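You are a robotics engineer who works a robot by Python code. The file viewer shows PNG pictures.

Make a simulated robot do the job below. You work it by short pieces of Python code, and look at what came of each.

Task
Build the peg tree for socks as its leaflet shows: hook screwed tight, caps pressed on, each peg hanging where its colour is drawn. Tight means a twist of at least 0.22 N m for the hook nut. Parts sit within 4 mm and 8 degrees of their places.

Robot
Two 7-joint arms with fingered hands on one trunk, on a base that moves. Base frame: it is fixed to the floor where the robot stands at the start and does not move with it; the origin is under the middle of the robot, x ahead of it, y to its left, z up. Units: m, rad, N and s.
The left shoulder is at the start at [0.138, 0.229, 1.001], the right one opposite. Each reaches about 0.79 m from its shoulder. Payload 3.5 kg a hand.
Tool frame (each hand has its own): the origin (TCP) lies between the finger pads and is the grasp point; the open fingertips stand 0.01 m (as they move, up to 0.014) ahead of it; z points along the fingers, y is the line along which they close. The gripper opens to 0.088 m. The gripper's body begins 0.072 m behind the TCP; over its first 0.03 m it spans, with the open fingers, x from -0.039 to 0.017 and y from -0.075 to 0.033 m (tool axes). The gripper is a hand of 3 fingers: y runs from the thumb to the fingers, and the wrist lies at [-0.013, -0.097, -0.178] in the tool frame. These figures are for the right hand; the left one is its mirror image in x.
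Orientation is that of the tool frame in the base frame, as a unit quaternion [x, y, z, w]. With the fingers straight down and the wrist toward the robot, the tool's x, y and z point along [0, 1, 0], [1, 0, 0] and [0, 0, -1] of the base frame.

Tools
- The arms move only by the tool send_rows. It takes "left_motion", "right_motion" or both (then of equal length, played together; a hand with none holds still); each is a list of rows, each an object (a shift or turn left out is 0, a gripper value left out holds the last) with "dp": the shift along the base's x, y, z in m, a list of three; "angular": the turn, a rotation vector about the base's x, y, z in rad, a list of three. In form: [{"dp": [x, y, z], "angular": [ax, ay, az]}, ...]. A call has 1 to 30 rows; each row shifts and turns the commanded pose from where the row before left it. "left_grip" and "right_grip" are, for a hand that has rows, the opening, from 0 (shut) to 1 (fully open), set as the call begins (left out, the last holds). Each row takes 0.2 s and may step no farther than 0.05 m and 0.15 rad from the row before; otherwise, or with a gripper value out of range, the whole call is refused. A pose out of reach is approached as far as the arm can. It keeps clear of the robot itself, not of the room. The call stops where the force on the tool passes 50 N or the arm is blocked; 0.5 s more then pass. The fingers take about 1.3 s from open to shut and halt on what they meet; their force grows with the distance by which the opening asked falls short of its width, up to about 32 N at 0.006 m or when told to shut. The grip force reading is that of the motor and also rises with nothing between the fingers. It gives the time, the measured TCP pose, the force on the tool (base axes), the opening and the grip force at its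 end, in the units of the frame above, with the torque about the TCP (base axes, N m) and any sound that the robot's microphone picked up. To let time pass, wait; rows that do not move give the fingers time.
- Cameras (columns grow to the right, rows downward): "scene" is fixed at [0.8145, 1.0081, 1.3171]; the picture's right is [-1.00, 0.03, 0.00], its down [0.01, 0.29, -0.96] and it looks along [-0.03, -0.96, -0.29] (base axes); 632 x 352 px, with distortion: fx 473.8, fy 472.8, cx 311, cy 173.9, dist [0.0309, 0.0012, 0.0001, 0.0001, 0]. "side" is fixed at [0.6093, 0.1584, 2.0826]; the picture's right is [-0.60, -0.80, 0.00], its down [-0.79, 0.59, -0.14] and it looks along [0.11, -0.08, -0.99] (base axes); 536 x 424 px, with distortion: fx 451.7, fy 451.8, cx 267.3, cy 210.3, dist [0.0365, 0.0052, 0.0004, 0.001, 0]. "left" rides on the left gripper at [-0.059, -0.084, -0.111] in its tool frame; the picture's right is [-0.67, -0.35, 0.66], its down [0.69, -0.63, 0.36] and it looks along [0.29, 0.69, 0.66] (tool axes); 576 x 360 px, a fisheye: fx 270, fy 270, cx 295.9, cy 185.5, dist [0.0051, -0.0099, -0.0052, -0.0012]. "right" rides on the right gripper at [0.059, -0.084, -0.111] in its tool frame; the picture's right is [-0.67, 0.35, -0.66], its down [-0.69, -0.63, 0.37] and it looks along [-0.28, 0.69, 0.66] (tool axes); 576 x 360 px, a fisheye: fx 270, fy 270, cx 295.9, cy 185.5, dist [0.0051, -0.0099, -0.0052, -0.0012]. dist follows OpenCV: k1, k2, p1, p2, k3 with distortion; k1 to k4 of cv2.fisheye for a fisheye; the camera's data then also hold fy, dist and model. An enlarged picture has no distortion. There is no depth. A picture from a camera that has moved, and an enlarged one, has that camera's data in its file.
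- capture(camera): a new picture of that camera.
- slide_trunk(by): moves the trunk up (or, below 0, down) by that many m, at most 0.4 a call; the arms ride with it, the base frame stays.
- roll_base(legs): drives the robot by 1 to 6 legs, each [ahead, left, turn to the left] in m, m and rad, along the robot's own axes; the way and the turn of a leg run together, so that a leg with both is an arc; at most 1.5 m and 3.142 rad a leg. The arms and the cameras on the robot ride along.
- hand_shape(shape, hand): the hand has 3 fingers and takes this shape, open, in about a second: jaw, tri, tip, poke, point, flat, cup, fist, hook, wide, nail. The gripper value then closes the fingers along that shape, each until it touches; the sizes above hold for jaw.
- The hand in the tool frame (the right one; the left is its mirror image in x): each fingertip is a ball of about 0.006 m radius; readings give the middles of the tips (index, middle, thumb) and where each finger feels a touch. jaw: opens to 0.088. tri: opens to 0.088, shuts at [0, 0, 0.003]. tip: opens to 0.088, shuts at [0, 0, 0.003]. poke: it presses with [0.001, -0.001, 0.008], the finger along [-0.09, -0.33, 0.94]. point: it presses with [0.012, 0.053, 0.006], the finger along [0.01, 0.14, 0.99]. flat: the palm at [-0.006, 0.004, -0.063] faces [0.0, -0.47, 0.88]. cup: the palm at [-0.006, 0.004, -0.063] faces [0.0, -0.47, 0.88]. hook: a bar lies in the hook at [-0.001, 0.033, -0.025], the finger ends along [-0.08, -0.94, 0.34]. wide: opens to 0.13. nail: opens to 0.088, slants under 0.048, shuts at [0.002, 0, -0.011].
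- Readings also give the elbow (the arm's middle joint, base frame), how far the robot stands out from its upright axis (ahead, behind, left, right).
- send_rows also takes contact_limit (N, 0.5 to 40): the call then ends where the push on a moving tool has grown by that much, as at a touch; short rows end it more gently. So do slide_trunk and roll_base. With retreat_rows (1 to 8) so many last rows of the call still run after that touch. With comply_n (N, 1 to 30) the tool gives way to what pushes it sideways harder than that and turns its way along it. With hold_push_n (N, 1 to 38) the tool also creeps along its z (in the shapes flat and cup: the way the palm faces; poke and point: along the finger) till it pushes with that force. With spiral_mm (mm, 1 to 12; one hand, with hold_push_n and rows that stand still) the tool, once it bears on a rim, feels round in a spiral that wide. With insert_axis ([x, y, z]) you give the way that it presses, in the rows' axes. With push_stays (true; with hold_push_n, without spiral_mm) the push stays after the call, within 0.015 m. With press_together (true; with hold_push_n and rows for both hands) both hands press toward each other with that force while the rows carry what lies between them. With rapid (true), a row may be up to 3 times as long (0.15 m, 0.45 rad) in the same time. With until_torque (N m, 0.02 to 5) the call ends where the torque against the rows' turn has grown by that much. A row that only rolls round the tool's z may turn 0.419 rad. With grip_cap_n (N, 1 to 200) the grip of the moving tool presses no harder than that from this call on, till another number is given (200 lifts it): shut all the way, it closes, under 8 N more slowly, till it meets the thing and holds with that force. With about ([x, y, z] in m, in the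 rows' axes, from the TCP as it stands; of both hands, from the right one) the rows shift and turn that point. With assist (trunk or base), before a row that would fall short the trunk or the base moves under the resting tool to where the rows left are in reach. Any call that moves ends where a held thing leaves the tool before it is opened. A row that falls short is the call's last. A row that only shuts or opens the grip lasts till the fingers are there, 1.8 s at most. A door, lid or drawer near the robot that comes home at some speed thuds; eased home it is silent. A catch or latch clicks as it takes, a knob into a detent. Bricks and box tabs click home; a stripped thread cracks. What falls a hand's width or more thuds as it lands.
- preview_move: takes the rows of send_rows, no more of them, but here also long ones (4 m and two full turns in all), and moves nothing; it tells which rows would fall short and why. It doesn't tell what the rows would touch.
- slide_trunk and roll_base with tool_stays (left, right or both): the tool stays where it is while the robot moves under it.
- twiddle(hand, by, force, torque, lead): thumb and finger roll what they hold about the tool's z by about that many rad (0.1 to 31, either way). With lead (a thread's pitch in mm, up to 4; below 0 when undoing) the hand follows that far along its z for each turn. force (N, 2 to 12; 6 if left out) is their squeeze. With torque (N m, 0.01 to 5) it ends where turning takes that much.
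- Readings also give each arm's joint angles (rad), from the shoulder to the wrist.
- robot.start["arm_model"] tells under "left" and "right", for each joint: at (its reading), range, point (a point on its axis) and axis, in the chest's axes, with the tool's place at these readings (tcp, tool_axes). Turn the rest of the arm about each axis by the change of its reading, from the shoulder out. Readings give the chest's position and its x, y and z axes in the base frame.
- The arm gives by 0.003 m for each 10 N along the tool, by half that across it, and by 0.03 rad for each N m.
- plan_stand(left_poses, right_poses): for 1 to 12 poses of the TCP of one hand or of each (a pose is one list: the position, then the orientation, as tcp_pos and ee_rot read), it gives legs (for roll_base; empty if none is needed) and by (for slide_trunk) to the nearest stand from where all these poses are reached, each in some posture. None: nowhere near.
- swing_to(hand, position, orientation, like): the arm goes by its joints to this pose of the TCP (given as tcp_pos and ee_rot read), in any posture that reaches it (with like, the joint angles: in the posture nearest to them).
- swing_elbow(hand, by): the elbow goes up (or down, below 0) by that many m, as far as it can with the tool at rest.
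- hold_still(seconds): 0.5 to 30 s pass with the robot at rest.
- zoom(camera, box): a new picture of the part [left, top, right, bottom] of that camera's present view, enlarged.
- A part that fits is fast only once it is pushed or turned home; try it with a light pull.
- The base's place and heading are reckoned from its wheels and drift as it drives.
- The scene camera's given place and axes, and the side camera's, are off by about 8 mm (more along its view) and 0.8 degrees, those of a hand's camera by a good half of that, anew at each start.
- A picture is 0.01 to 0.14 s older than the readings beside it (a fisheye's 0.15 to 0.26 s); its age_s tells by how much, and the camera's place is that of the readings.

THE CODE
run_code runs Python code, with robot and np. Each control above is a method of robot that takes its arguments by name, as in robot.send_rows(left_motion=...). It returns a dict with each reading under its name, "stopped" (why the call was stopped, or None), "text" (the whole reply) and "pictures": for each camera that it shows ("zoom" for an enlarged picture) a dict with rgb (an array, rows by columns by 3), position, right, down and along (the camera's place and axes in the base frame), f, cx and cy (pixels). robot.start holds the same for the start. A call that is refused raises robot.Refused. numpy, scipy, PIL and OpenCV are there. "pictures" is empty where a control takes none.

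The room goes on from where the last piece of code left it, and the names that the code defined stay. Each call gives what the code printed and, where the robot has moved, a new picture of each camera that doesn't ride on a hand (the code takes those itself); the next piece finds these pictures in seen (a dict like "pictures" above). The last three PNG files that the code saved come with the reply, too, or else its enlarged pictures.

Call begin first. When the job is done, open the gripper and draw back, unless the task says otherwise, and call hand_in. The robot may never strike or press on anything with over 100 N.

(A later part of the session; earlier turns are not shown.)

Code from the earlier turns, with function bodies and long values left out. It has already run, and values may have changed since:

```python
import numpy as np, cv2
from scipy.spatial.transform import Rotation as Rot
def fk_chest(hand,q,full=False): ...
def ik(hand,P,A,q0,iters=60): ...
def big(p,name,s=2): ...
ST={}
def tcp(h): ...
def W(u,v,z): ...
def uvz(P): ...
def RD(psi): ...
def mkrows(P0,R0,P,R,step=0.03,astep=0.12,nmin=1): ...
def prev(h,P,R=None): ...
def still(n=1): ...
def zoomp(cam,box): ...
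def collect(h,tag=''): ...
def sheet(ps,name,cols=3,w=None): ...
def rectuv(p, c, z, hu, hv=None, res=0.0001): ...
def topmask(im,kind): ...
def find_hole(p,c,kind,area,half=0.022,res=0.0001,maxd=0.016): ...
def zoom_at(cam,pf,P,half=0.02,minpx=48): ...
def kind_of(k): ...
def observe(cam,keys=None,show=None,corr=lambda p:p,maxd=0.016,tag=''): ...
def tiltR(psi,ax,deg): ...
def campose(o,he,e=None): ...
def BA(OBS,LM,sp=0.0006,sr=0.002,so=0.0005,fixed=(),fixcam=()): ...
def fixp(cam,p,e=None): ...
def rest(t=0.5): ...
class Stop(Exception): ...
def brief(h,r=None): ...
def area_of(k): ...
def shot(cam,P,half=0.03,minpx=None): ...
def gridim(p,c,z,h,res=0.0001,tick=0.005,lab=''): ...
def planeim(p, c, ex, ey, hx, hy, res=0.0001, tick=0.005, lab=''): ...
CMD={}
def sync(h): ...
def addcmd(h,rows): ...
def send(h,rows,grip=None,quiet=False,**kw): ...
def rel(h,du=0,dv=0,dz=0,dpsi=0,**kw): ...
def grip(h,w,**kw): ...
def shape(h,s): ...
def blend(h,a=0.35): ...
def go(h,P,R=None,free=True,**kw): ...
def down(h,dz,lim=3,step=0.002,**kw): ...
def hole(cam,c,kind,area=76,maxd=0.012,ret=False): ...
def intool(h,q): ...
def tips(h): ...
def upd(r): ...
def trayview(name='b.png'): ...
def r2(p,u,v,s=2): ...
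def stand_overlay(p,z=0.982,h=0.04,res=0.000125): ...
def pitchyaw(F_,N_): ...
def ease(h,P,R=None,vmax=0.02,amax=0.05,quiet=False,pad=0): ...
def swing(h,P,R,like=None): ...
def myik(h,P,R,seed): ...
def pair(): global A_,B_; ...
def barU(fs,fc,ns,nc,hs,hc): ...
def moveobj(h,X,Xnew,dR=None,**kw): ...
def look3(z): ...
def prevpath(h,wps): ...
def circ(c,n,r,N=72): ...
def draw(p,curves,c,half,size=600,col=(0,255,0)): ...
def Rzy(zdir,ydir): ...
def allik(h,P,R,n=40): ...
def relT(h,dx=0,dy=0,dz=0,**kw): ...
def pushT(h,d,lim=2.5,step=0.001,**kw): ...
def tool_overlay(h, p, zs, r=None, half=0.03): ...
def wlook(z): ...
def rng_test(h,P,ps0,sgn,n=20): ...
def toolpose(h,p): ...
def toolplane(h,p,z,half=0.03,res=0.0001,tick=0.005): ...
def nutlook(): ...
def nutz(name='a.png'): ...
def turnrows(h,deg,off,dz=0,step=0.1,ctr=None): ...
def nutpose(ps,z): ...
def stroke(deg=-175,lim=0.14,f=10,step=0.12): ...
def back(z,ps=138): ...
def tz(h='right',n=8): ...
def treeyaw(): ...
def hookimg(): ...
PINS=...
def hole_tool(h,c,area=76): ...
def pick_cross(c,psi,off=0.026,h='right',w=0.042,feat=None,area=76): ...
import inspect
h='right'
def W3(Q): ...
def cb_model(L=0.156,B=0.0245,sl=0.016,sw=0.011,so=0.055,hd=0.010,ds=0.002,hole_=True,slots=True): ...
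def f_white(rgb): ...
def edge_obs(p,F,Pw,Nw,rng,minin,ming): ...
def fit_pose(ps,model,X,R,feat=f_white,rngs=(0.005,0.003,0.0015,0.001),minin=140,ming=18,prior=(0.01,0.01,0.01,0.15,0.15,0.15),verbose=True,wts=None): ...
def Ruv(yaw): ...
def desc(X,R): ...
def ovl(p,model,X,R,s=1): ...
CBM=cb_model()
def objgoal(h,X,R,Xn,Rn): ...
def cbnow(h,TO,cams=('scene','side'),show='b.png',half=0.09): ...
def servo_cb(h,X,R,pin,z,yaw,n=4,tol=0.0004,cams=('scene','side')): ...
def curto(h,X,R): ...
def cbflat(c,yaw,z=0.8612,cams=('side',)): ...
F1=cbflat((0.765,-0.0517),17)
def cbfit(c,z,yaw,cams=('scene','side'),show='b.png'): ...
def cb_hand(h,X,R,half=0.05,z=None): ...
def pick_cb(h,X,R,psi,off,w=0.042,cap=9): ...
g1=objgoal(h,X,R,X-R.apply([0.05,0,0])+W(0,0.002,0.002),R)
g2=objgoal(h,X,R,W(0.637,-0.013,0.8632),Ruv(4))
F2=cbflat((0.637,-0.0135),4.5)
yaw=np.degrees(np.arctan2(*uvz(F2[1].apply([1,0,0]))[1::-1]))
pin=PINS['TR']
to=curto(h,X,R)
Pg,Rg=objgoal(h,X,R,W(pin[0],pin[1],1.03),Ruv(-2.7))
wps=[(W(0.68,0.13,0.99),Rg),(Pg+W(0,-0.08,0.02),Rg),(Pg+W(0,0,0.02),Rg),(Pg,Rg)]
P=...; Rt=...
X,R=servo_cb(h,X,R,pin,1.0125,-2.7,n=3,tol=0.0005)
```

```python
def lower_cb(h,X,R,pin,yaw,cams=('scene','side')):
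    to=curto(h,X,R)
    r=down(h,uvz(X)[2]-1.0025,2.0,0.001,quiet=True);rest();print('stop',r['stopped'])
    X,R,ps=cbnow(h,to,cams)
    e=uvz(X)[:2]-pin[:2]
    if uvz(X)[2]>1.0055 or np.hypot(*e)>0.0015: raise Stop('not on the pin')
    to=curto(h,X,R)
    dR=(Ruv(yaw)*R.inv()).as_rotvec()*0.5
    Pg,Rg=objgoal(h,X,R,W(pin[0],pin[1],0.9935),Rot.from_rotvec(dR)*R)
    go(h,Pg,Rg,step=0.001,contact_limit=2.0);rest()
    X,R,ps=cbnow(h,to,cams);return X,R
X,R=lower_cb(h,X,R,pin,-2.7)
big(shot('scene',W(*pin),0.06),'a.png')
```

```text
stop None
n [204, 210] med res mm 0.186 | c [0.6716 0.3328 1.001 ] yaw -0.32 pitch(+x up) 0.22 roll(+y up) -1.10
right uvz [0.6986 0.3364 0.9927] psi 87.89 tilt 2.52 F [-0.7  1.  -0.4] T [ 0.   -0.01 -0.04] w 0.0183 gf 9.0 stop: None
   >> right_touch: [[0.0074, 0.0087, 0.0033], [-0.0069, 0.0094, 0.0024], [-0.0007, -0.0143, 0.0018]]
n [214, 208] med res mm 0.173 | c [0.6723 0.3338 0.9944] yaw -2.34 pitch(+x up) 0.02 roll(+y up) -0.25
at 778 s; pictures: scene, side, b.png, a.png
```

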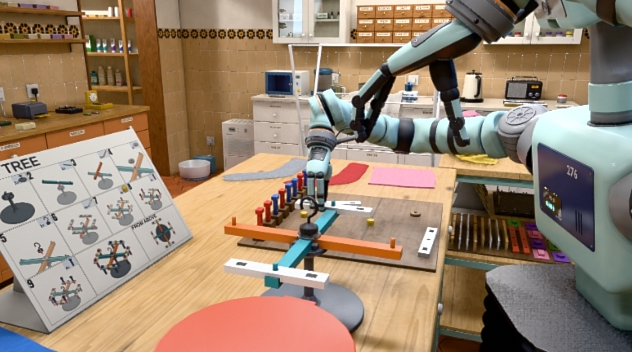

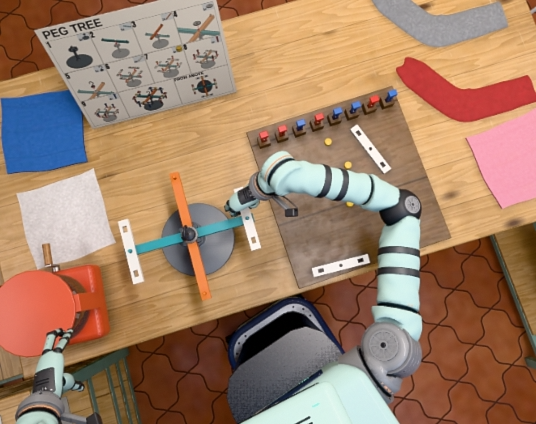

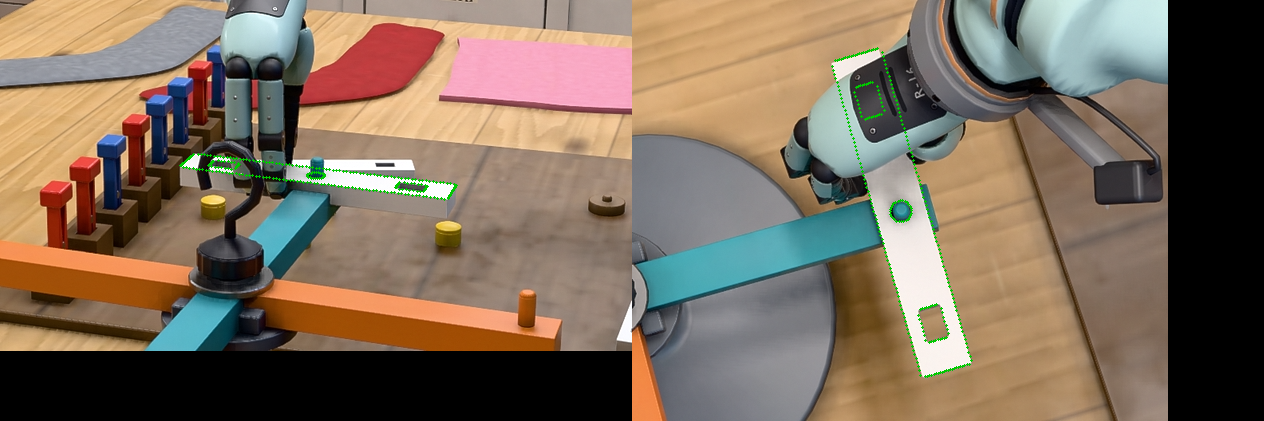

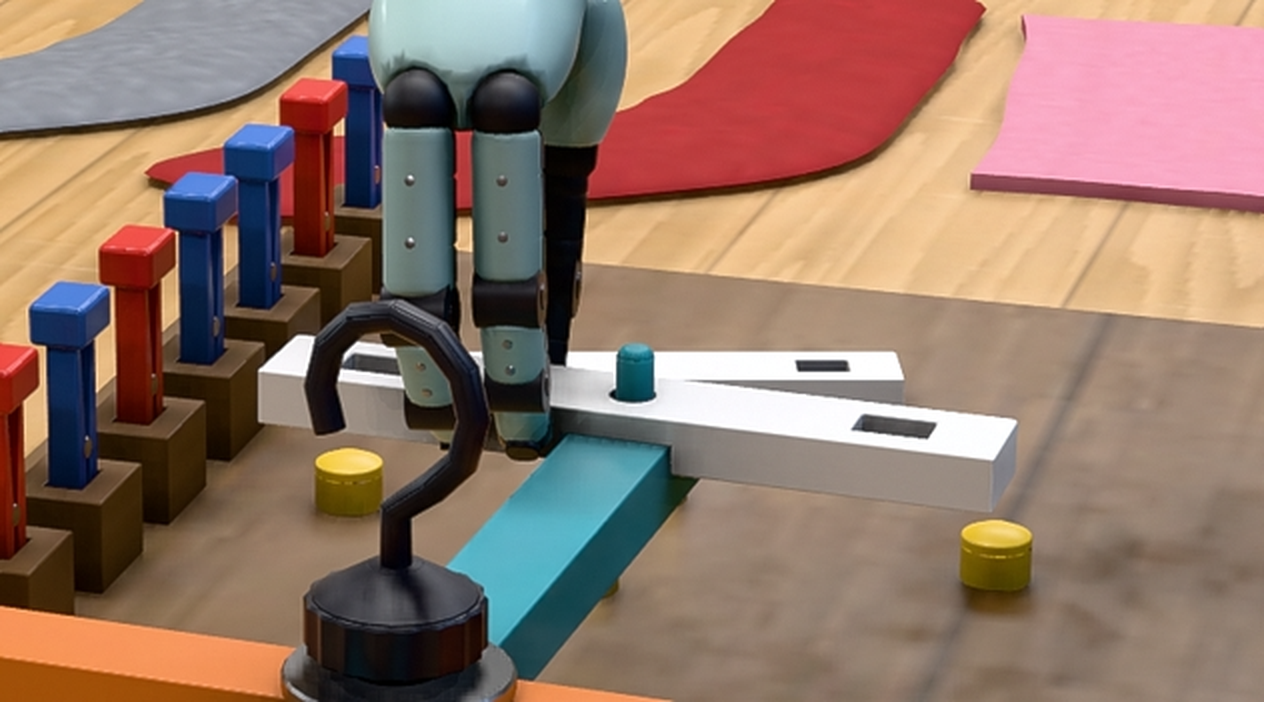

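```python
grip(h,0.042,quiet=True);rest()
rel(h,du=0.002,dz=0.03,step=0.006,quiet=True);rel(h,dz=0.03,quiet=True)
go(h,W(0.70,0.15,1.03),RD(80),quiet=True);rest()
XTR=cbfit(pin,0.994,-2.7)
pin=PINS['OF']
T1=F1[0]*[1,1,0]-RD(-73).apply([0.026,0,0]);TOF=W(pin[0],pin[1],0)-RD(-2.8).apply([0.026,0,0])
print(prevpath(h,[(W(0.72,0.05,1.0),RD(0)),(T1+W(0,0,0.95),RD(-73)),(T1+W(0,0,0.857),RD(-73)),(T1+W(0,0,0.97),RD(-73)),(W(0.76,0.15,1.06),RD(-2.8)),(TOF+W(0,0,1.06),RD(-2.8)),(TOF+W(0,0,0.99),RD(-2.8))]))
print(np.round(ST['right_joint angles'],2))
```

```text
n [235, 290] med res mm 0.193 | c [0.6721 0.3337 0.9944] yaw -1.20 pitch(+x up) -0.25 roll(+y up) -0.20
every row is in reach
[ 0.84  1.51 -0.35  1.78  2.49 -1.57 -0.18]
at 784 s; pictures: scene, side, b.png
```

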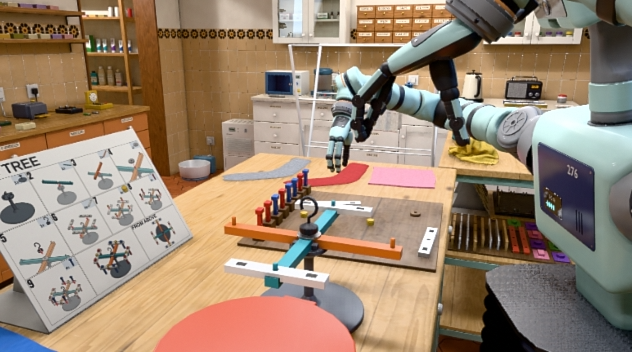

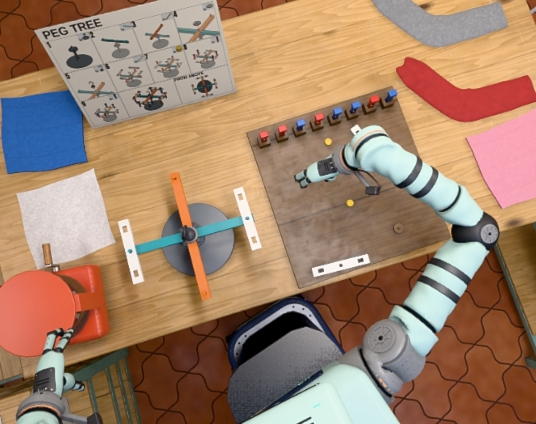

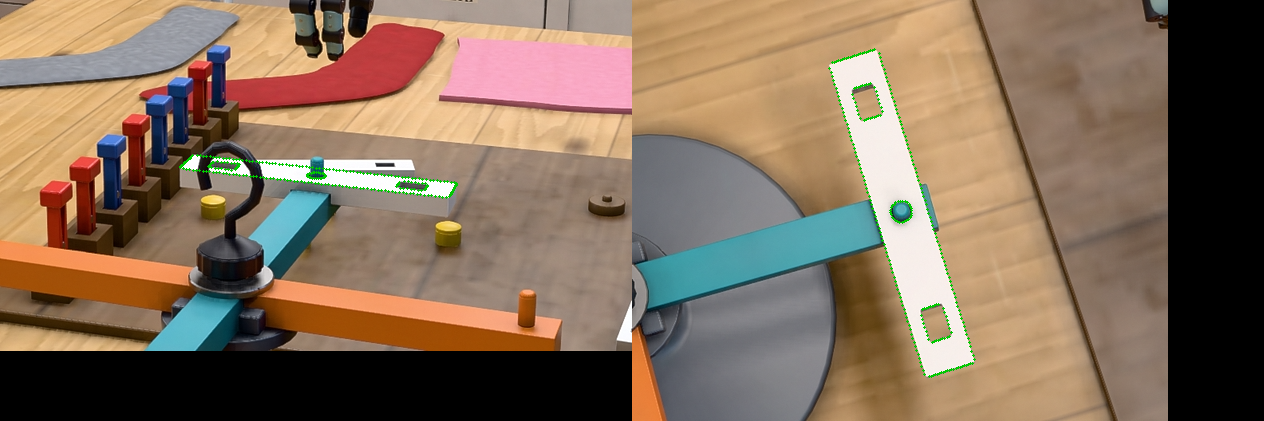

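```python
go(h,W(0.72,0.05,1.0),RD(0),quiet=True)
X,R=pick_cb(h,F1[0],F1[1],-73,0.026)
X,R=F1[0],F1[1]
to=curto(h,X,R)
P,Rt=CMD[h];ease(h,P+W(0,0,0.03),Rt,vmax=0.008,quiet=True);rest();tips(h)
X,R,ps=cbnow(h,(to[0],to[1]*Rot.from_rotvec([0,0.03,0])),cams=('scene','side','right'))
```

```text
n [187] med res mm 0.010 | in tool [ 0.0267 -0.0006  0.0248] axis deg 0.30
right uvz [ 0.7404 -0.0605  0.8594] psi -72.73 tilt 0.11 F [-0.3 -0.6  0.1] T [-0.02 -0.01  0.01] w 0.0417 gf 0.1 stop: None
n [173] med res mm 0.072 | in tool [0.026  0.0006 0.0009] axis deg 0.25
   tips [[0.0091, 0.013, 0.0042], [-0.007, 0.0138, 0.0034], [0.0001, -0.0184, 0.002]] touch [[0.0077, 0.009, 0.0037], [-0.0068, 0.0098, 0.0025], [-0.0002, -0.0153, 0.0021]] w 0.0179 gf 9.2
   tips [[0.0091, 0.013, 0.0042], [-0.007, 0.0138, 0.0034], [0.0001, -0.0184, 0.002]] touch [[0.0082, 0.0092, 0.0038], [-0.0071, 0.0099, 0.0029], [0.0005, -0.0147, 0.0023]] w 0.0173 gf 9.0
n [175, 124, 203] med res mm 0.108 | c [ 0.7645 -0.0501  0.8895] yaw 18.60 pitch(+x up) -2.61 roll(+y up) 2.85
at 804 s; pictures: scene, side, a.png, b.png
```

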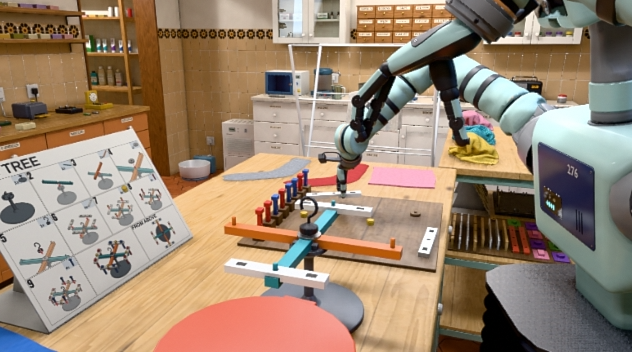

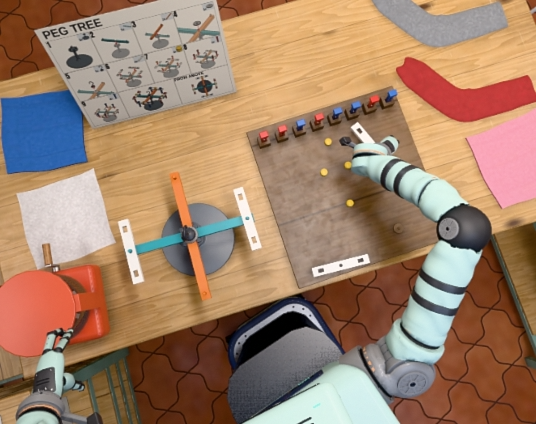

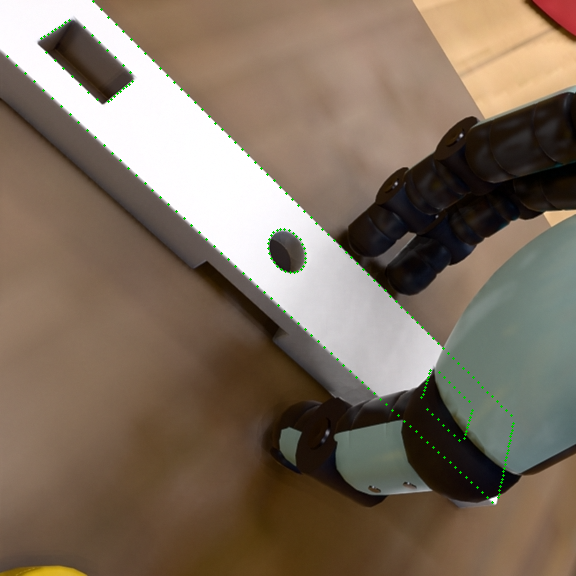

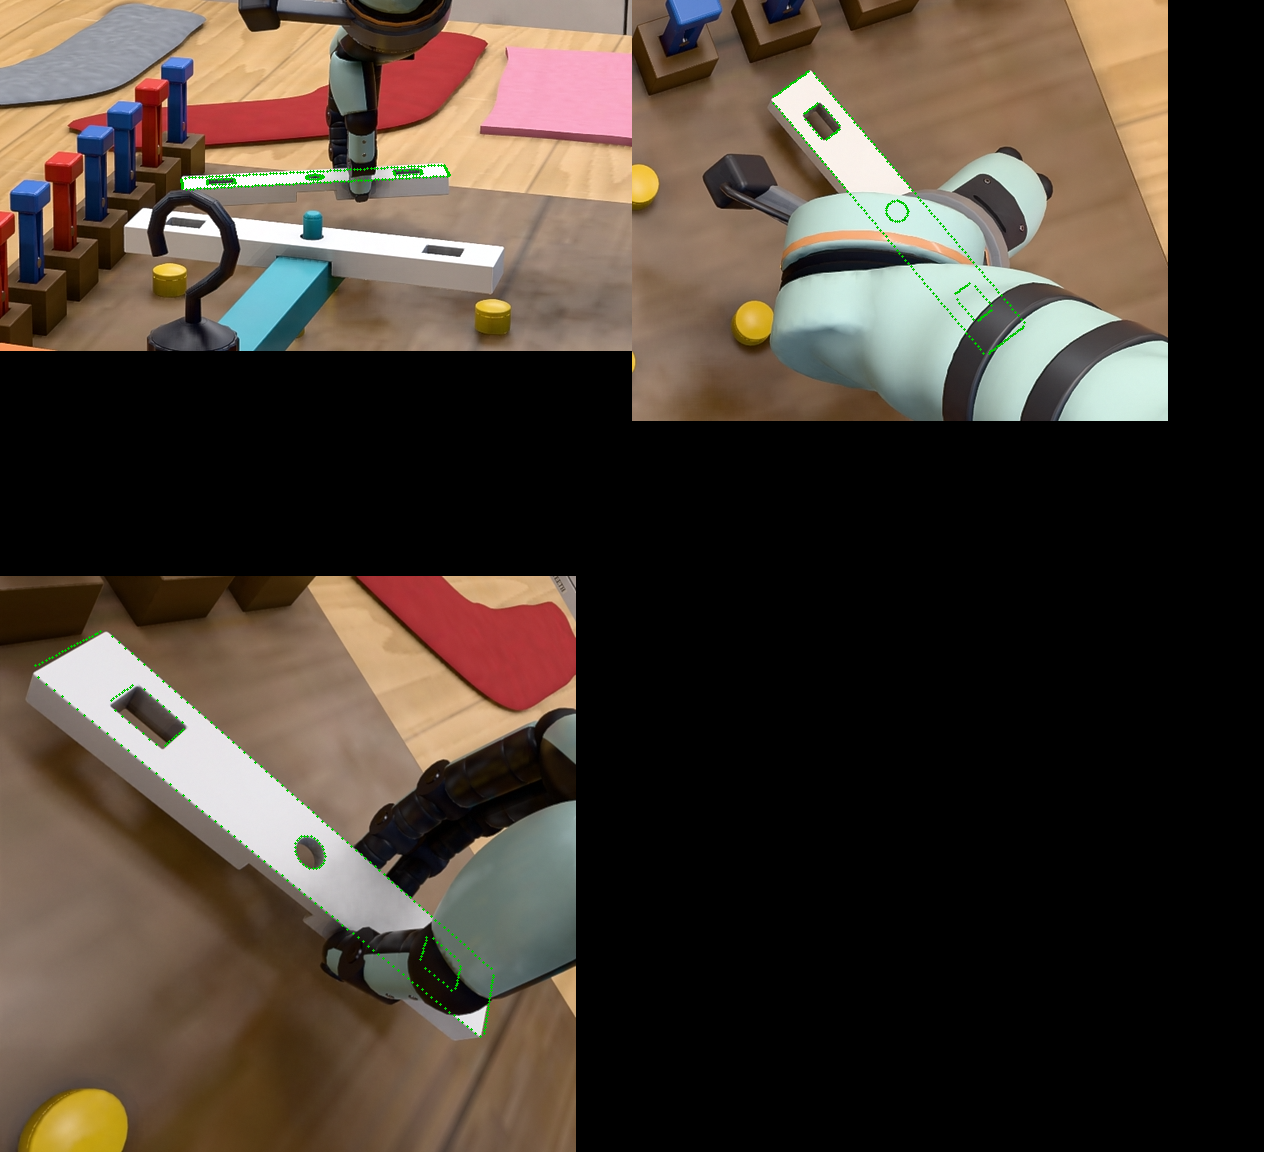

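```python
Xh,Rh=fit_pose([ps[2]],CBM,X,R);print(desc(Xh,Rh))
X,R=Xh,Rh
to=curto(h,X,R)
Pg,Rg=objgoal(h,X,R,W(pin[0],pin[1],1.03),Ruv(87.3))
P0,R0=CMD[h]
wps=[(P0+W(0,0,0.09),R0),(W(0.77,0.15,1.05),Rg),(Pg+W(0,0,0.025),Rg),(Pg,Rg)]
print(prevpath(h,wps+[(Pg-W(0,0,0.04),Rg)]))
for P,Rt in wps: ease(h,P,Rt,vmax=0.025,quiet=True)
rest();X,R,ps=cbnow(h,to)
big(shot('scene',W(*pin),0.06),'a.png');big(shot('right',W(*pin),0.04),'c.png',1)
```

```text
n [209] med res mm 0.009 | c [ 0.7643 -0.051   0.8884] yaw 18.63 pitch(+x up) -2.55 roll(+y up) 1.72
right hand would fall short: row 3, 4, 5 (row 3: joint 1, 2 at its end (1 is at the shoulder); short by 0.19 m and 0.0 rad; another posture of the arm reaches the last pose; with assist the robot looks for a place from which the rows are in reach)
Traceback (most recent call last):
  File "code129", line 8, in <module>
    for P,Rt in wps: ease(h,P,Rt,vmax=0.025,quiet=True)
                     ~~~~^^^^^^^^^^^^^^^^^^^^^^^^^^^^^^
Stop: right hand would fall short: row 8, 9, 10, 11, 12, 13, 14, 15, 16, 17, 18 (row 8: joint 1, 2 at its end (1 is at the shoulder); short by 0.003 m and 0.0 rad; another posture of the arm reaches the last pose; with assist the robot looks for a place from which the rows are in reach)
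right fingertips at the last pose, as now bent (base frame): [[0.938, 0.166, 1.052], [0.932, 0.153, 1.052], [0.906, 0.174, 1.053]]
at 812 s; pictures: scene, side
```

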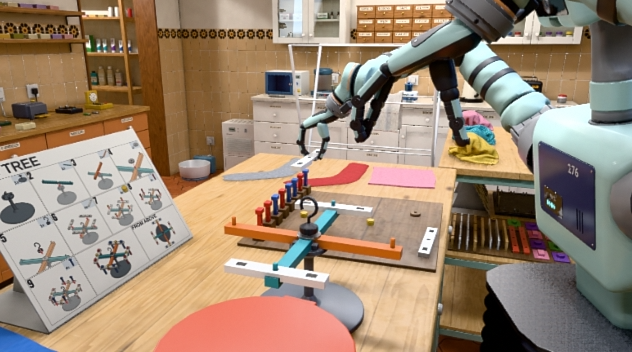

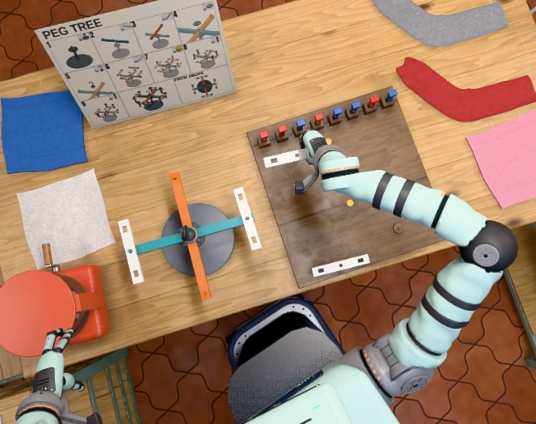

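```python
print(np.round(ST['right_joint angles'],2),uvz(np.array(ST['right_elbow'])))
r=robot.swing_elbow(hand='right',by=-0.12);upd(r);print(r['text'][:300])
print(np.round(ST['right_joint angles'],2),uvz(np.array(ST['right_elbow'])));brief(h);print(uvz(CMD[h][0]))
print(prevpath(h,wps[2:]+[(Pg-W(0,0,0.04),Rg)]))
```

```text
[-0.54  2.35  0.7   1.83  1.79 -1.    1.47] [ 0.4526 -0.0415  1.3001]
clock: 812.7
left_tcp_pos: [0.6983, 0.5245, 1.2201]
left_ee_rot: [0.81, 0.586, 0.003, 0.002]
left_force: [-0.5, 0.3, -0.5]
left_ft_torque: [0.03, -0.02, -0.02]
left_grip_width: 0.0863
left_gripper_force: 0.1
left_shape: tri
left_fingertips: [[-0.0067, 0.0488, 0.0011], [0.0066, 0.0497, 0.0028], [0.00
[-1.14  2.23  1.44  1.82  1.7  -1.3   1.53] [ 0.4643 -0.0727  1.2452]
right uvz [0.7688 0.15   1.0493] psi -4.42 tilt 3.10 F [-0.  -0.9 -0.7] T [-0.02 -0.02 -0.01] w 0.0176 gf 8.8 stop: None
[0.7698 0.1505 1.0498]
right hand would fall short: row 1, 2, 3 (row 1: joint 1, 2 at its end (1 is at the shoulder); short by 0.19 m and 0.0 rad; another posture of the arm reaches the last pose; with assist the robot looks for a place from which the rows are in reach)
at 813 s; pictures: scene, side
```

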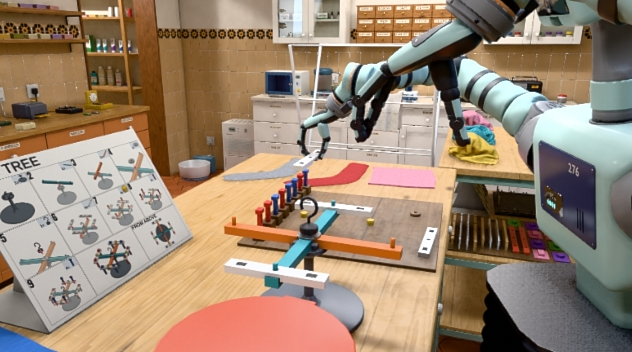

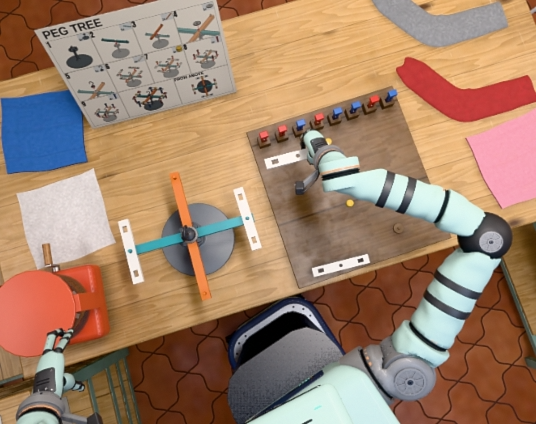

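```python
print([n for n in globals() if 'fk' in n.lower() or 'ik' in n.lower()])
am=robot.start['arm_model']['right'];print(am.keys() if isinstance(am,dict) else am)
for k,v in am.items(): print(k,v)
print(myik('right',*CMD[h],[2.0,0.9,-1.7,1.8,1.7,-1.3,1.5]))
```

```text
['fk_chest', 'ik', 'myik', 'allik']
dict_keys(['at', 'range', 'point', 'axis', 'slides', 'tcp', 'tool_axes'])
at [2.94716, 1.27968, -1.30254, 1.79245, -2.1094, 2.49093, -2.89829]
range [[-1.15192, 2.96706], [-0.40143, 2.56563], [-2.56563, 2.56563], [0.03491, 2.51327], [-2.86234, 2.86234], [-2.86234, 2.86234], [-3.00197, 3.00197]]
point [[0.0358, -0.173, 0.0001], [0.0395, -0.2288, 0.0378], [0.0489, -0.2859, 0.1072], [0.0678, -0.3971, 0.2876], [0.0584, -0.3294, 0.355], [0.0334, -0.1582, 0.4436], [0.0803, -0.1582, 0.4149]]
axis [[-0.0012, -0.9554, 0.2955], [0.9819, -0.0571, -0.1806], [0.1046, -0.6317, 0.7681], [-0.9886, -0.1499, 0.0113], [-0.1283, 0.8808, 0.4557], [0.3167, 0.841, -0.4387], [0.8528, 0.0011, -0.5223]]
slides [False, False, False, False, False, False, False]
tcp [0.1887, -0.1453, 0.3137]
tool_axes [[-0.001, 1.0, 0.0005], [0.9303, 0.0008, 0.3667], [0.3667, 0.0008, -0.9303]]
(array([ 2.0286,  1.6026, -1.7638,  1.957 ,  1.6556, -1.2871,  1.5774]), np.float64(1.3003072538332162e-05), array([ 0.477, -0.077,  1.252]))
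at 813 s; pictures: none, as the robot has not moved
```

```python
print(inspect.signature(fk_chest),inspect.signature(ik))
o=fk_chest('right',np.array(ST['right_joint angles']));print(o)
print(ST['chest position'],ST['chest axes'])
```

```text
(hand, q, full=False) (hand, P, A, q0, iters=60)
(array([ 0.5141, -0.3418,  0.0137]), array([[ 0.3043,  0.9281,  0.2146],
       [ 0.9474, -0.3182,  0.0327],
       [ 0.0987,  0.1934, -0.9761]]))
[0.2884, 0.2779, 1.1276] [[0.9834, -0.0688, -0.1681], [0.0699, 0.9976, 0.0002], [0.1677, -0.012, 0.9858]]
at 813 s; pictures: none, as the robot has not moved
```

```python
def fkb(h,q):
    p,A=fk_chest(h,np.array(q));C=np.array(ST['chest axes']).T
    return np.array(ST['chest position'])+C@p, C@A
q0=np.array(ST['right_joint angles']);print(uvz(fkb(h,q0)[0]),uvz(tcp(h)))
qa=myik(h,*CMD[h],[2.0,0.9,-1.7,1.8,1.7,-1.3,1.5])[0]
print([np.round(uvz(fkb(h,q0+(qa-q0)*t)[0]),3).tolist() for t in np.linspace(0,1,7)])
# tool pose when q2 = singular value
for q2 in(1.9,1.93,1.95):
    print(q2,np.linalg.norm(fkb(h,[0,q2,0,1.8,1.7,-1.3,1.5])[0]-fkb(h,[1,q2,-1,1.8,1.7,-1.3,1.5])[0]))
for P in [(0.79,0.06,1.05),(0.76,0.08,1.05),(0.74,0.06,1.08),(0.78,0.1,1.05),(0.75,0.04,1.02)]:
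    a=myik(h,W(*P),CMD[h][1],q0);b=myik(h,W(*P),CMD[h][1],qa)
    tr=np.array([uvz(fkb(h,a[0]+(b[0]-a[0])*t)[0]) for t in np.linspace(0,1,9)])
    print(P,np.round(a[0],2),np.round(b[0],2),'dev',np.round((tr-P).min(0),3),np.round((tr-P).max(0),3))
```

```text
[0.7643 0.1489 1.0546] [0.7688 0.15   1.0493]
[[0.764, 0.149, 1.055], [0.768, 0.072, 1.089], [0.763, 0.015, 1.094], [0.763, 0.005, 1.07], [0.77, 0.045, 1.043], [0.773, 0.108, 1.035], [0.77, 0.15, 1.05]]
1.9 0.013964800565130692
1.93 0.0156802281396631
1.95 0.020271984392916286
(0.79, 0.06, 1.05) [-1.09  2.12  1.28  1.65  1.77 -1.13  1.17] [ 1.97  1.75 -1.77  1.81  1.71 -1.15  1.22] dev [-0.011 -0.096 -0.01 ] [ 0.    -0.     0.028]
(0.76, 0.08, 1.05) [-1.09  2.07  1.33  1.81  1.72 -1.2   1.32] [ 2.    1.79 -1.77  1.96  1.68 -1.22  1.36] dev [-0.003 -0.072 -0.007] [0.003 0.    0.017]
(0.74, 0.06, 1.08) [-1.09  1.98  1.43  1.85  1.81 -1.31  1.27] [ 2.08  1.89 -1.74  1.99  1.78 -1.32  1.3 ] dev [-0.    -0.033 -0.003] [0.006 0.    0.003]
(0.78, 0.1, 1.05) [-1.09  2.17  1.32  1.73  1.73 -1.19  1.33] [ 2.    1.7  -1.76  1.89  1.68 -1.21  1.39] dev [-0.009 -0.115 -0.012] [0.002 0.    0.034]
(0.75, 0.04, 1.02) [-1.09  1.98  1.23  1.84  1.66 -1.08  1.23] [ 1.93  1.89 -1.8   1.98  1.61 -1.09  1.25] dev [ 0.    -0.033 -0.002] [ 0.005 -0.     0.003]
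at 813 s; pictures: none, as the robot has not moved
```

```python
best=[]
for P in [(u_,v_,z_) for u_ in(0.72,0.74,0.76) for v_ in(-0.02,0.0,0.02,0.04) for z_ in(0.94,0.98)]:
    a=myik(h,W(*P),CMD[h][1],q0);b=myik(h,W(*P),CMD[h][1],qa)
    tr=np.array([uvz(fkb(h,a[0]+(b[0]-a[0])*t)[0]) for t in np.linspace(0,1,9)])
    best.append((np.abs(tr-P).max(),P,np.round(a[0],2),np.round(b[0],2)))
best.sort(key=lambda x:x[0])
for b in best[:4]: print(b)
Pb=W(*best[0][1]);ease(h,Pb,CMD[h][1],vmax=0.025);rest();q=np.array(ST['right_joint angles']);print(np.round(q,2))
qb=myik(h,*CMD[h],[q[0]+3.1,3.8-q[1],q[2]-3.1,*q[3:]])[0];print(np.round(qb,2))
tr=np.array([uvz(fkb(h,q+(qb-q)*t)[0]) for t in np.linspace(0,1,9)]);print(np.round(tr,3))
```

```text
(np.float64(0.010152114357649733), (0.74, 0.0, 0.98), array([-1.09,  1.9 ,  1.09,  1.85,  1.57, -0.91,  1.13]), array([ 1.84,  1.97, -1.86,  1.98,  1.52, -0.91,  1.14]))
(np.float64(0.011380094463875778), (0.72, 0.0, 0.94), array([-1.09,  1.88,  0.97,  1.93,  1.39, -0.81,  1.25]), array([ 1.76,  1.98, -1.92,  2.05,  1.32, -0.8 ,  1.26]))
(np.float64(0.012154707890328798), (0.72, 0.02, 0.98), array([-1.09,  1.87,  1.11,  1.96,  1.51, -0.98,  1.26]), array([ 1.86,  1.99, -1.86,  2.09,  1.46, -0.97,  1.27]))
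(np.float64(0.012221594280865406), (0.72, 0.04, 0.98), array([-1.09,  1.91,  1.12,  1.99,  1.49, -1.  ,  1.34]), array([ 1.86,  1.96, -1.85,  2.12,  1.44, -1.01,  1.36]))
right uvz [0.7414 0.0009 0.9804] psi -4.42 tilt 3.21 F [-0.3  0.9 -0.7] T [ 0.01 -0.01  0.04] w 0.0176 gf 8.8 stop: None
   >> right_touch: [[0.0066, 0.0094, 0.0042], [-0.0081, 0.0097, 0.0035], [0.0003, -0.0152, 0.0023]]
[-1.02  1.87  1.06  1.87  1.58 -0.95  1.14]
[ 2.06  1.99 -2.06  1.98  1.52 -0.95  1.14]
[[ 0.738  0.001  0.982]
 [ 0.742  0.006  0.975]
 [ 0.746  0.008  0.973]
 [ 0.75   0.006  0.974]
 [ 0.753  0.001  0.979]
 [ 0.754 -0.005  0.983]
 [ 0.752 -0.009  0.986]
 [ 0.747 -0.008  0.985]
 [ 0.74   0.     0.98 ]]
at 816 s; pictures: scene, side
```

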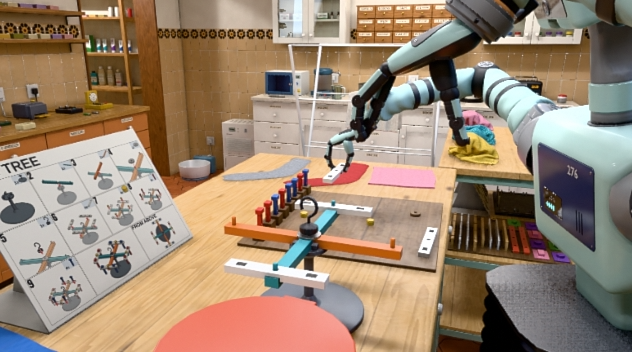

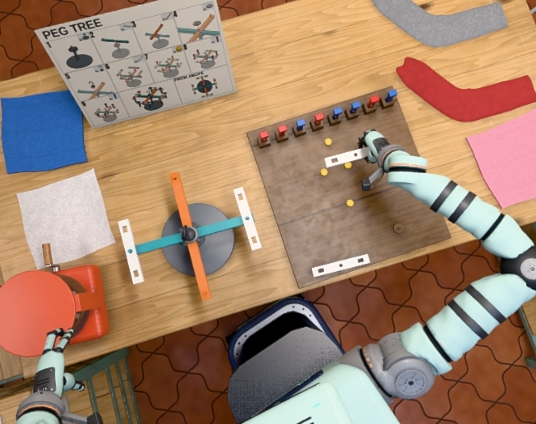

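```python
qb=myik(h,*CMD[h],[1.6,1.95,-1.6,*q[3:]])[0];print(np.round(qb,2))
swing(h,*CMD[h],like=[float(x) for x in qb]);rest();print(np.round(ST['right_joint angles'],2));brief(h);tips(h)
print(prevpath(h,wps[1:]+[(Pg-W(0,0,0.04),Rg)]))
```

```text
[ 1.6   1.98 -1.6   1.99  1.55 -0.92  1.14]
Traceback (most recent call last):
  File "code135", line 2, in <module>
    swing(h,*CMD[h],like=[float(x) for x in qb]);rest();print(np.round(ST['right_joint angles'],2));brief(h);tips(h)
    ~~~~~^^^^^^^^^^^^^^^^^^^^^^^^^^^^^^^^^^^^^^^
  File "code50", line 4, in swing
    r=upd(robot.swing_to(hand=h,position=[float(x) for x in P],orientation=[float(x) for x in R.as_quat()],**kw))
          ~~~~~~~~~~~~~~^^^^^^^^^^^^^^^^^^^^^^^^^^^^^^^^^^^^^^^^^^^^^^^^^^^^^^^^^^^^^^^^^^^^^^^^^^^^^^^^^^^^^^^^
Refused: it found no way there; nothing moved
at 816 s; pictures: scene, side
```

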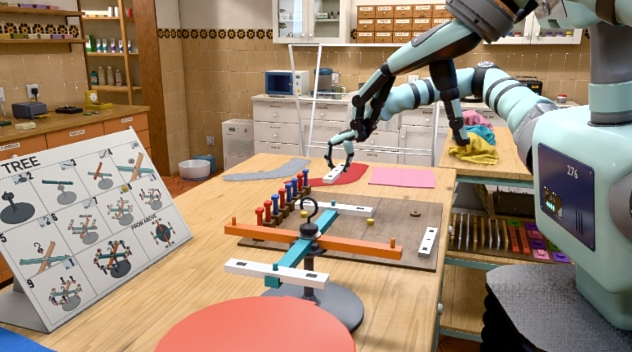

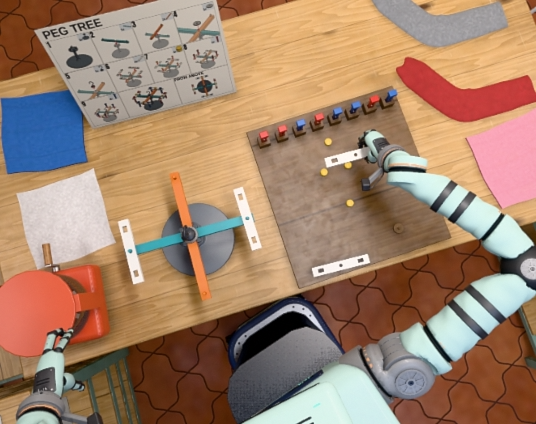

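```python
print(uvz(np.array(ST['right_elbow'])))
r=robot.swing_elbow(hand='right',by=-0.08);upd(r)
print(np.round(ST['right_joint angles'],2),uvz(np.array(ST['right_elbow'])));brief(h)
print(prevpath(h,wps[1:]+[(Pg-W(0,0,0.04),Rg)]))
```

```text
[ 0.3803 -0.1393  1.2114]
[-0.02  1.61  0.28  1.93  1.58 -1.3   1.16] [ 0.384  -0.1511  1.1354]
right uvz [0.7411 0.0012 0.9805] psi -4.42 tilt 3.21 F [-0.4  0.2  0.2] T [-0.01 -0.01  0.01] w 0.0171 gf 9.4 stop: None
every row is in reach
at 818 s; pictures: scene, side
```

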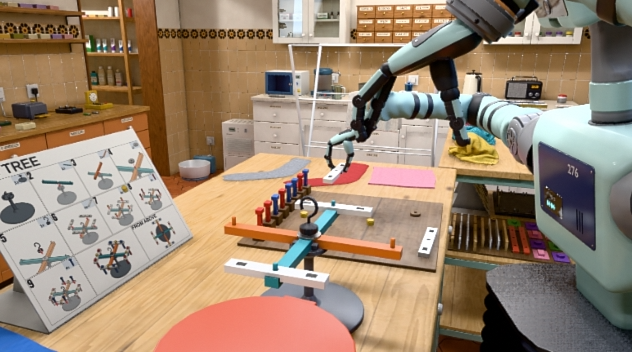

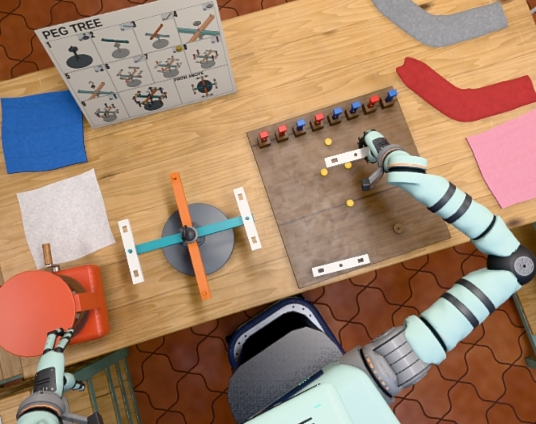

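```python
for P,Rt in wps[1:]: ease(h,P,Rt,vmax=0.025,quiet=True);print(np.round(ST['right_joint angles'],2),uvz(np.array(ST['right_elbow'])))
rest();X,R,ps=cbnow(h,to)
big(shot('scene',W(*pin),0.06),'a.png');big(shot('right',W(*pin),0.04),'c.png',1)
```

```text
[ 1.05  1.41 -0.48  1.96  1.7  -1.86  1.65] [ 0.5054 -0.0822  1.1297]
[ 1.65  0.54 -0.88  1.23  1.45 -2.04  1.87] [0.6041 0.1835 1.139 ]
[ 1.61  0.54 -0.89  1.26  1.41 -2.    1.86] [0.6043 0.1798 1.1247]
n [214, 206] med res mm 0.136 | c [0.8213 0.4704 1.0299] yaw 87.56 pitch(+x up) -4.46 roll(+y up) -0.72
at 827 s; pictures: scene, side, b.png, a.png, c.png
```

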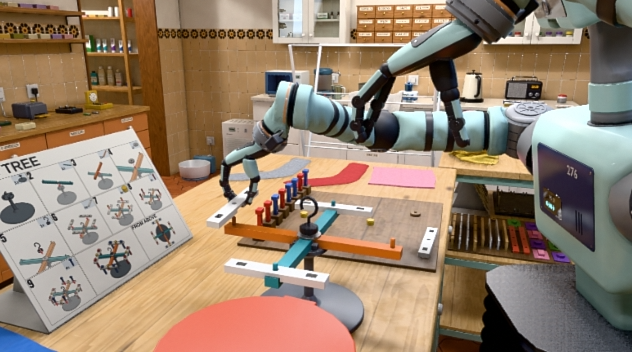

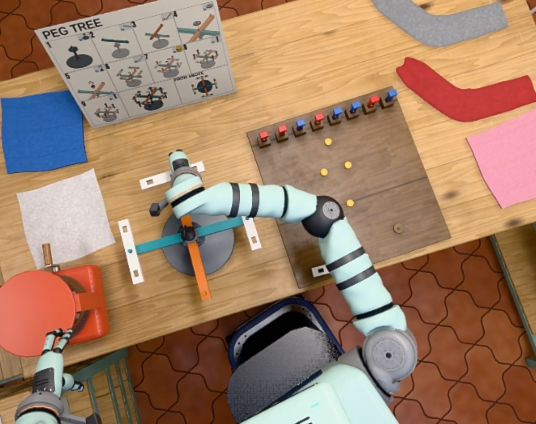

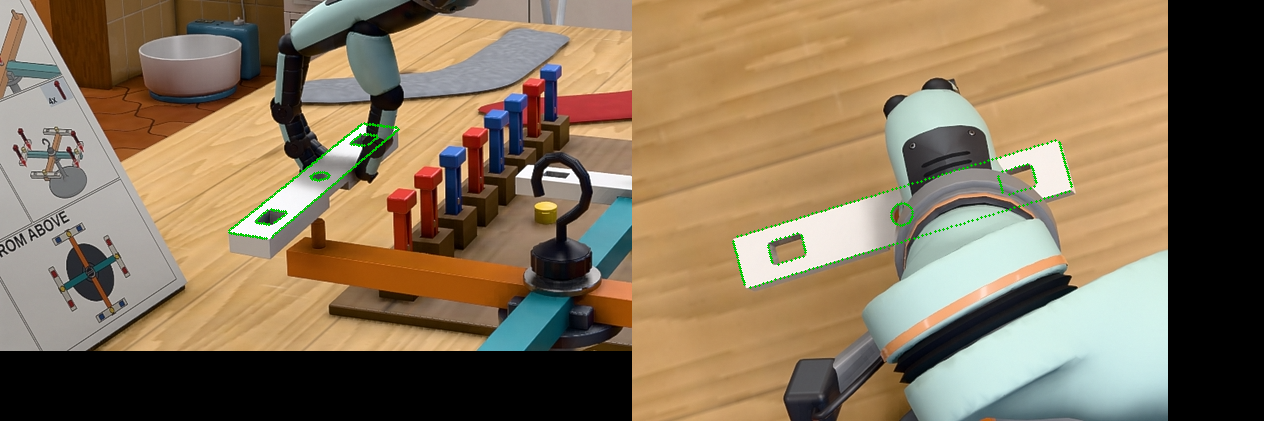

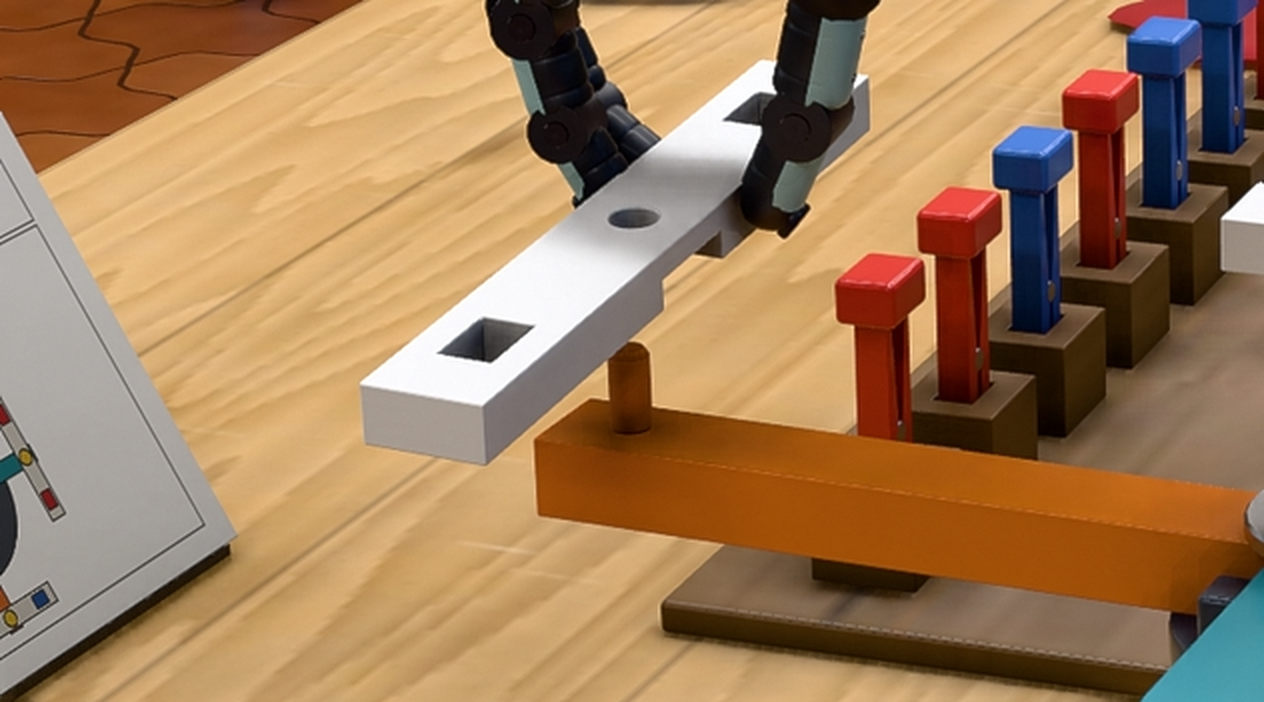

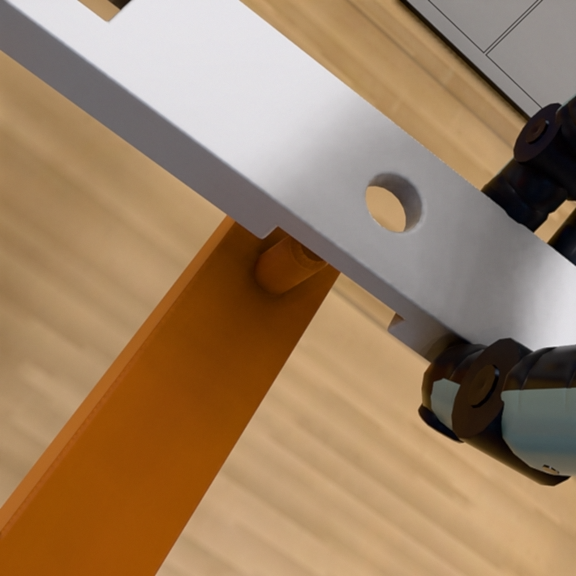

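```python
X,R=servo_cb(h,X,R,pin,1.021,87.3,n=2)
X,R=servo_cb(h,X,R,pin,1.0125,87.3,n=3,tol=0.0005)
brief(h)
big(shot('scene',W(*pin),0.06),'a.png')
```

```text
n [212, 205] med res mm 0.149 | c [0.8231 0.4705 1.0214] yaw 87.58 pitch(+x up) 0.87 roll(+y up) 0.22
n [209, 205] med res mm 0.125 | c [0.8238 0.4705 1.0203] yaw 87.12 pitch(+x up) 0.34 roll(+y up) 0.07
n [214, 203] med res mm 0.125 | c [0.8239 0.4711 1.0125] yaw 87.65 pitch(+x up) -0.24 roll(+y up) 0.12
right uvz [0.828  0.4476 1.0112] psi -4.36 tilt 5.69 F [-0.6 -0.1 -0.3] T [-0.01  0.02 -0.01] w 0.0184 gf 9.2 stop: None
at 832 s; pictures: scene, side, b.png, a.png
```

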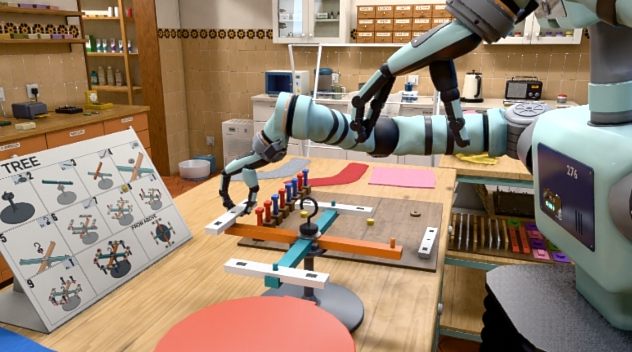

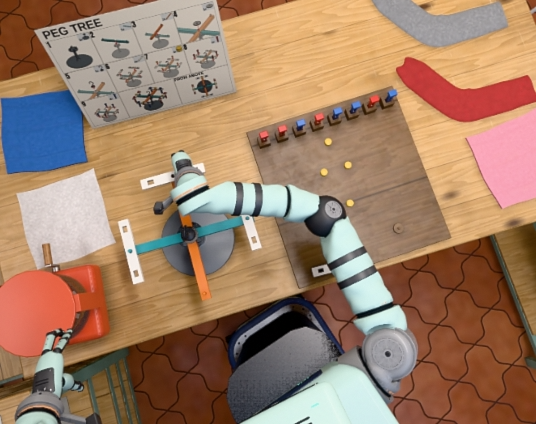

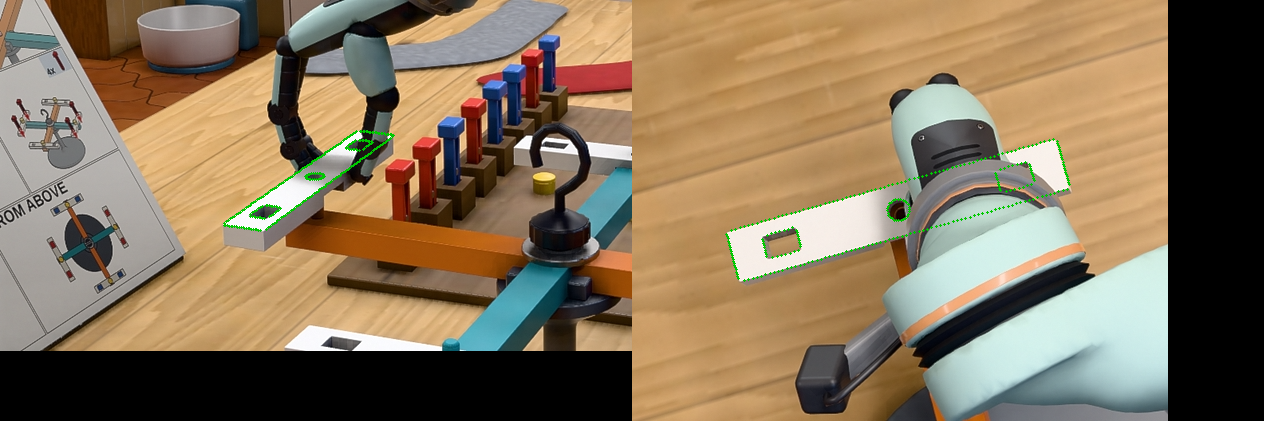

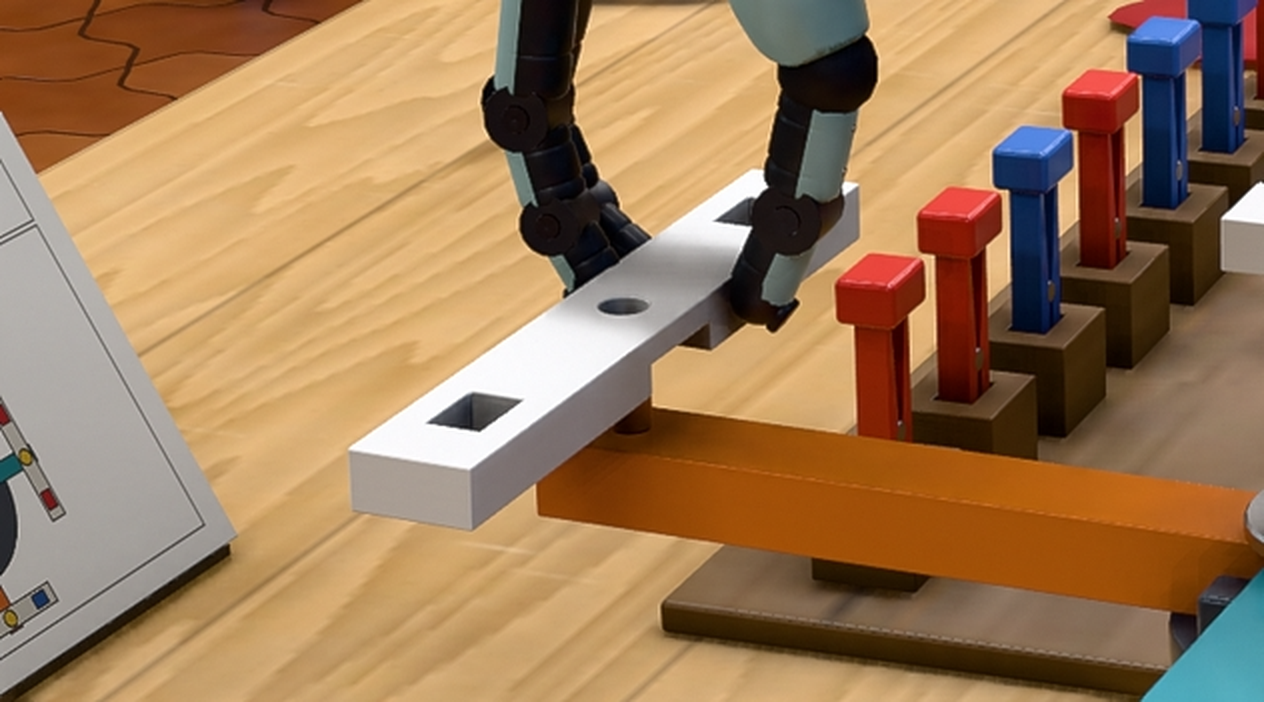

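```python
X,R=lower_cb(h,X,R,pin,87.3)
big(shot('scene',W(*pin),0.06),'a.png')
```

```text
stop None
n [215, 202] med res mm 0.112 | c [0.8241 0.4709 1.0031] yaw 87.90 pitch(+x up) -0.20 roll(+y up) 0.23
right uvz [0.8266 0.4455 0.9932] psi -4.78 tilt 5.65 F [ 0.1 -0.1  0.7] T [-0.01  0.04  0.  ] w 0.0184 gf 9.9 stop: None
   >> right_touch: [[0.0071, 0.008, 0.0025], [-0.0081, 0.0093, 0.0026], [-0.0003, -0.0151, 0.0021]]
n [191, 182] med res mm 0.122 | c [0.8228 0.4704 0.9946] yaw 87.19 pitch(+x up) 2.61 roll(+y up) 0.82
at 837 s; pictures: scene, side, b.png, a.png
```

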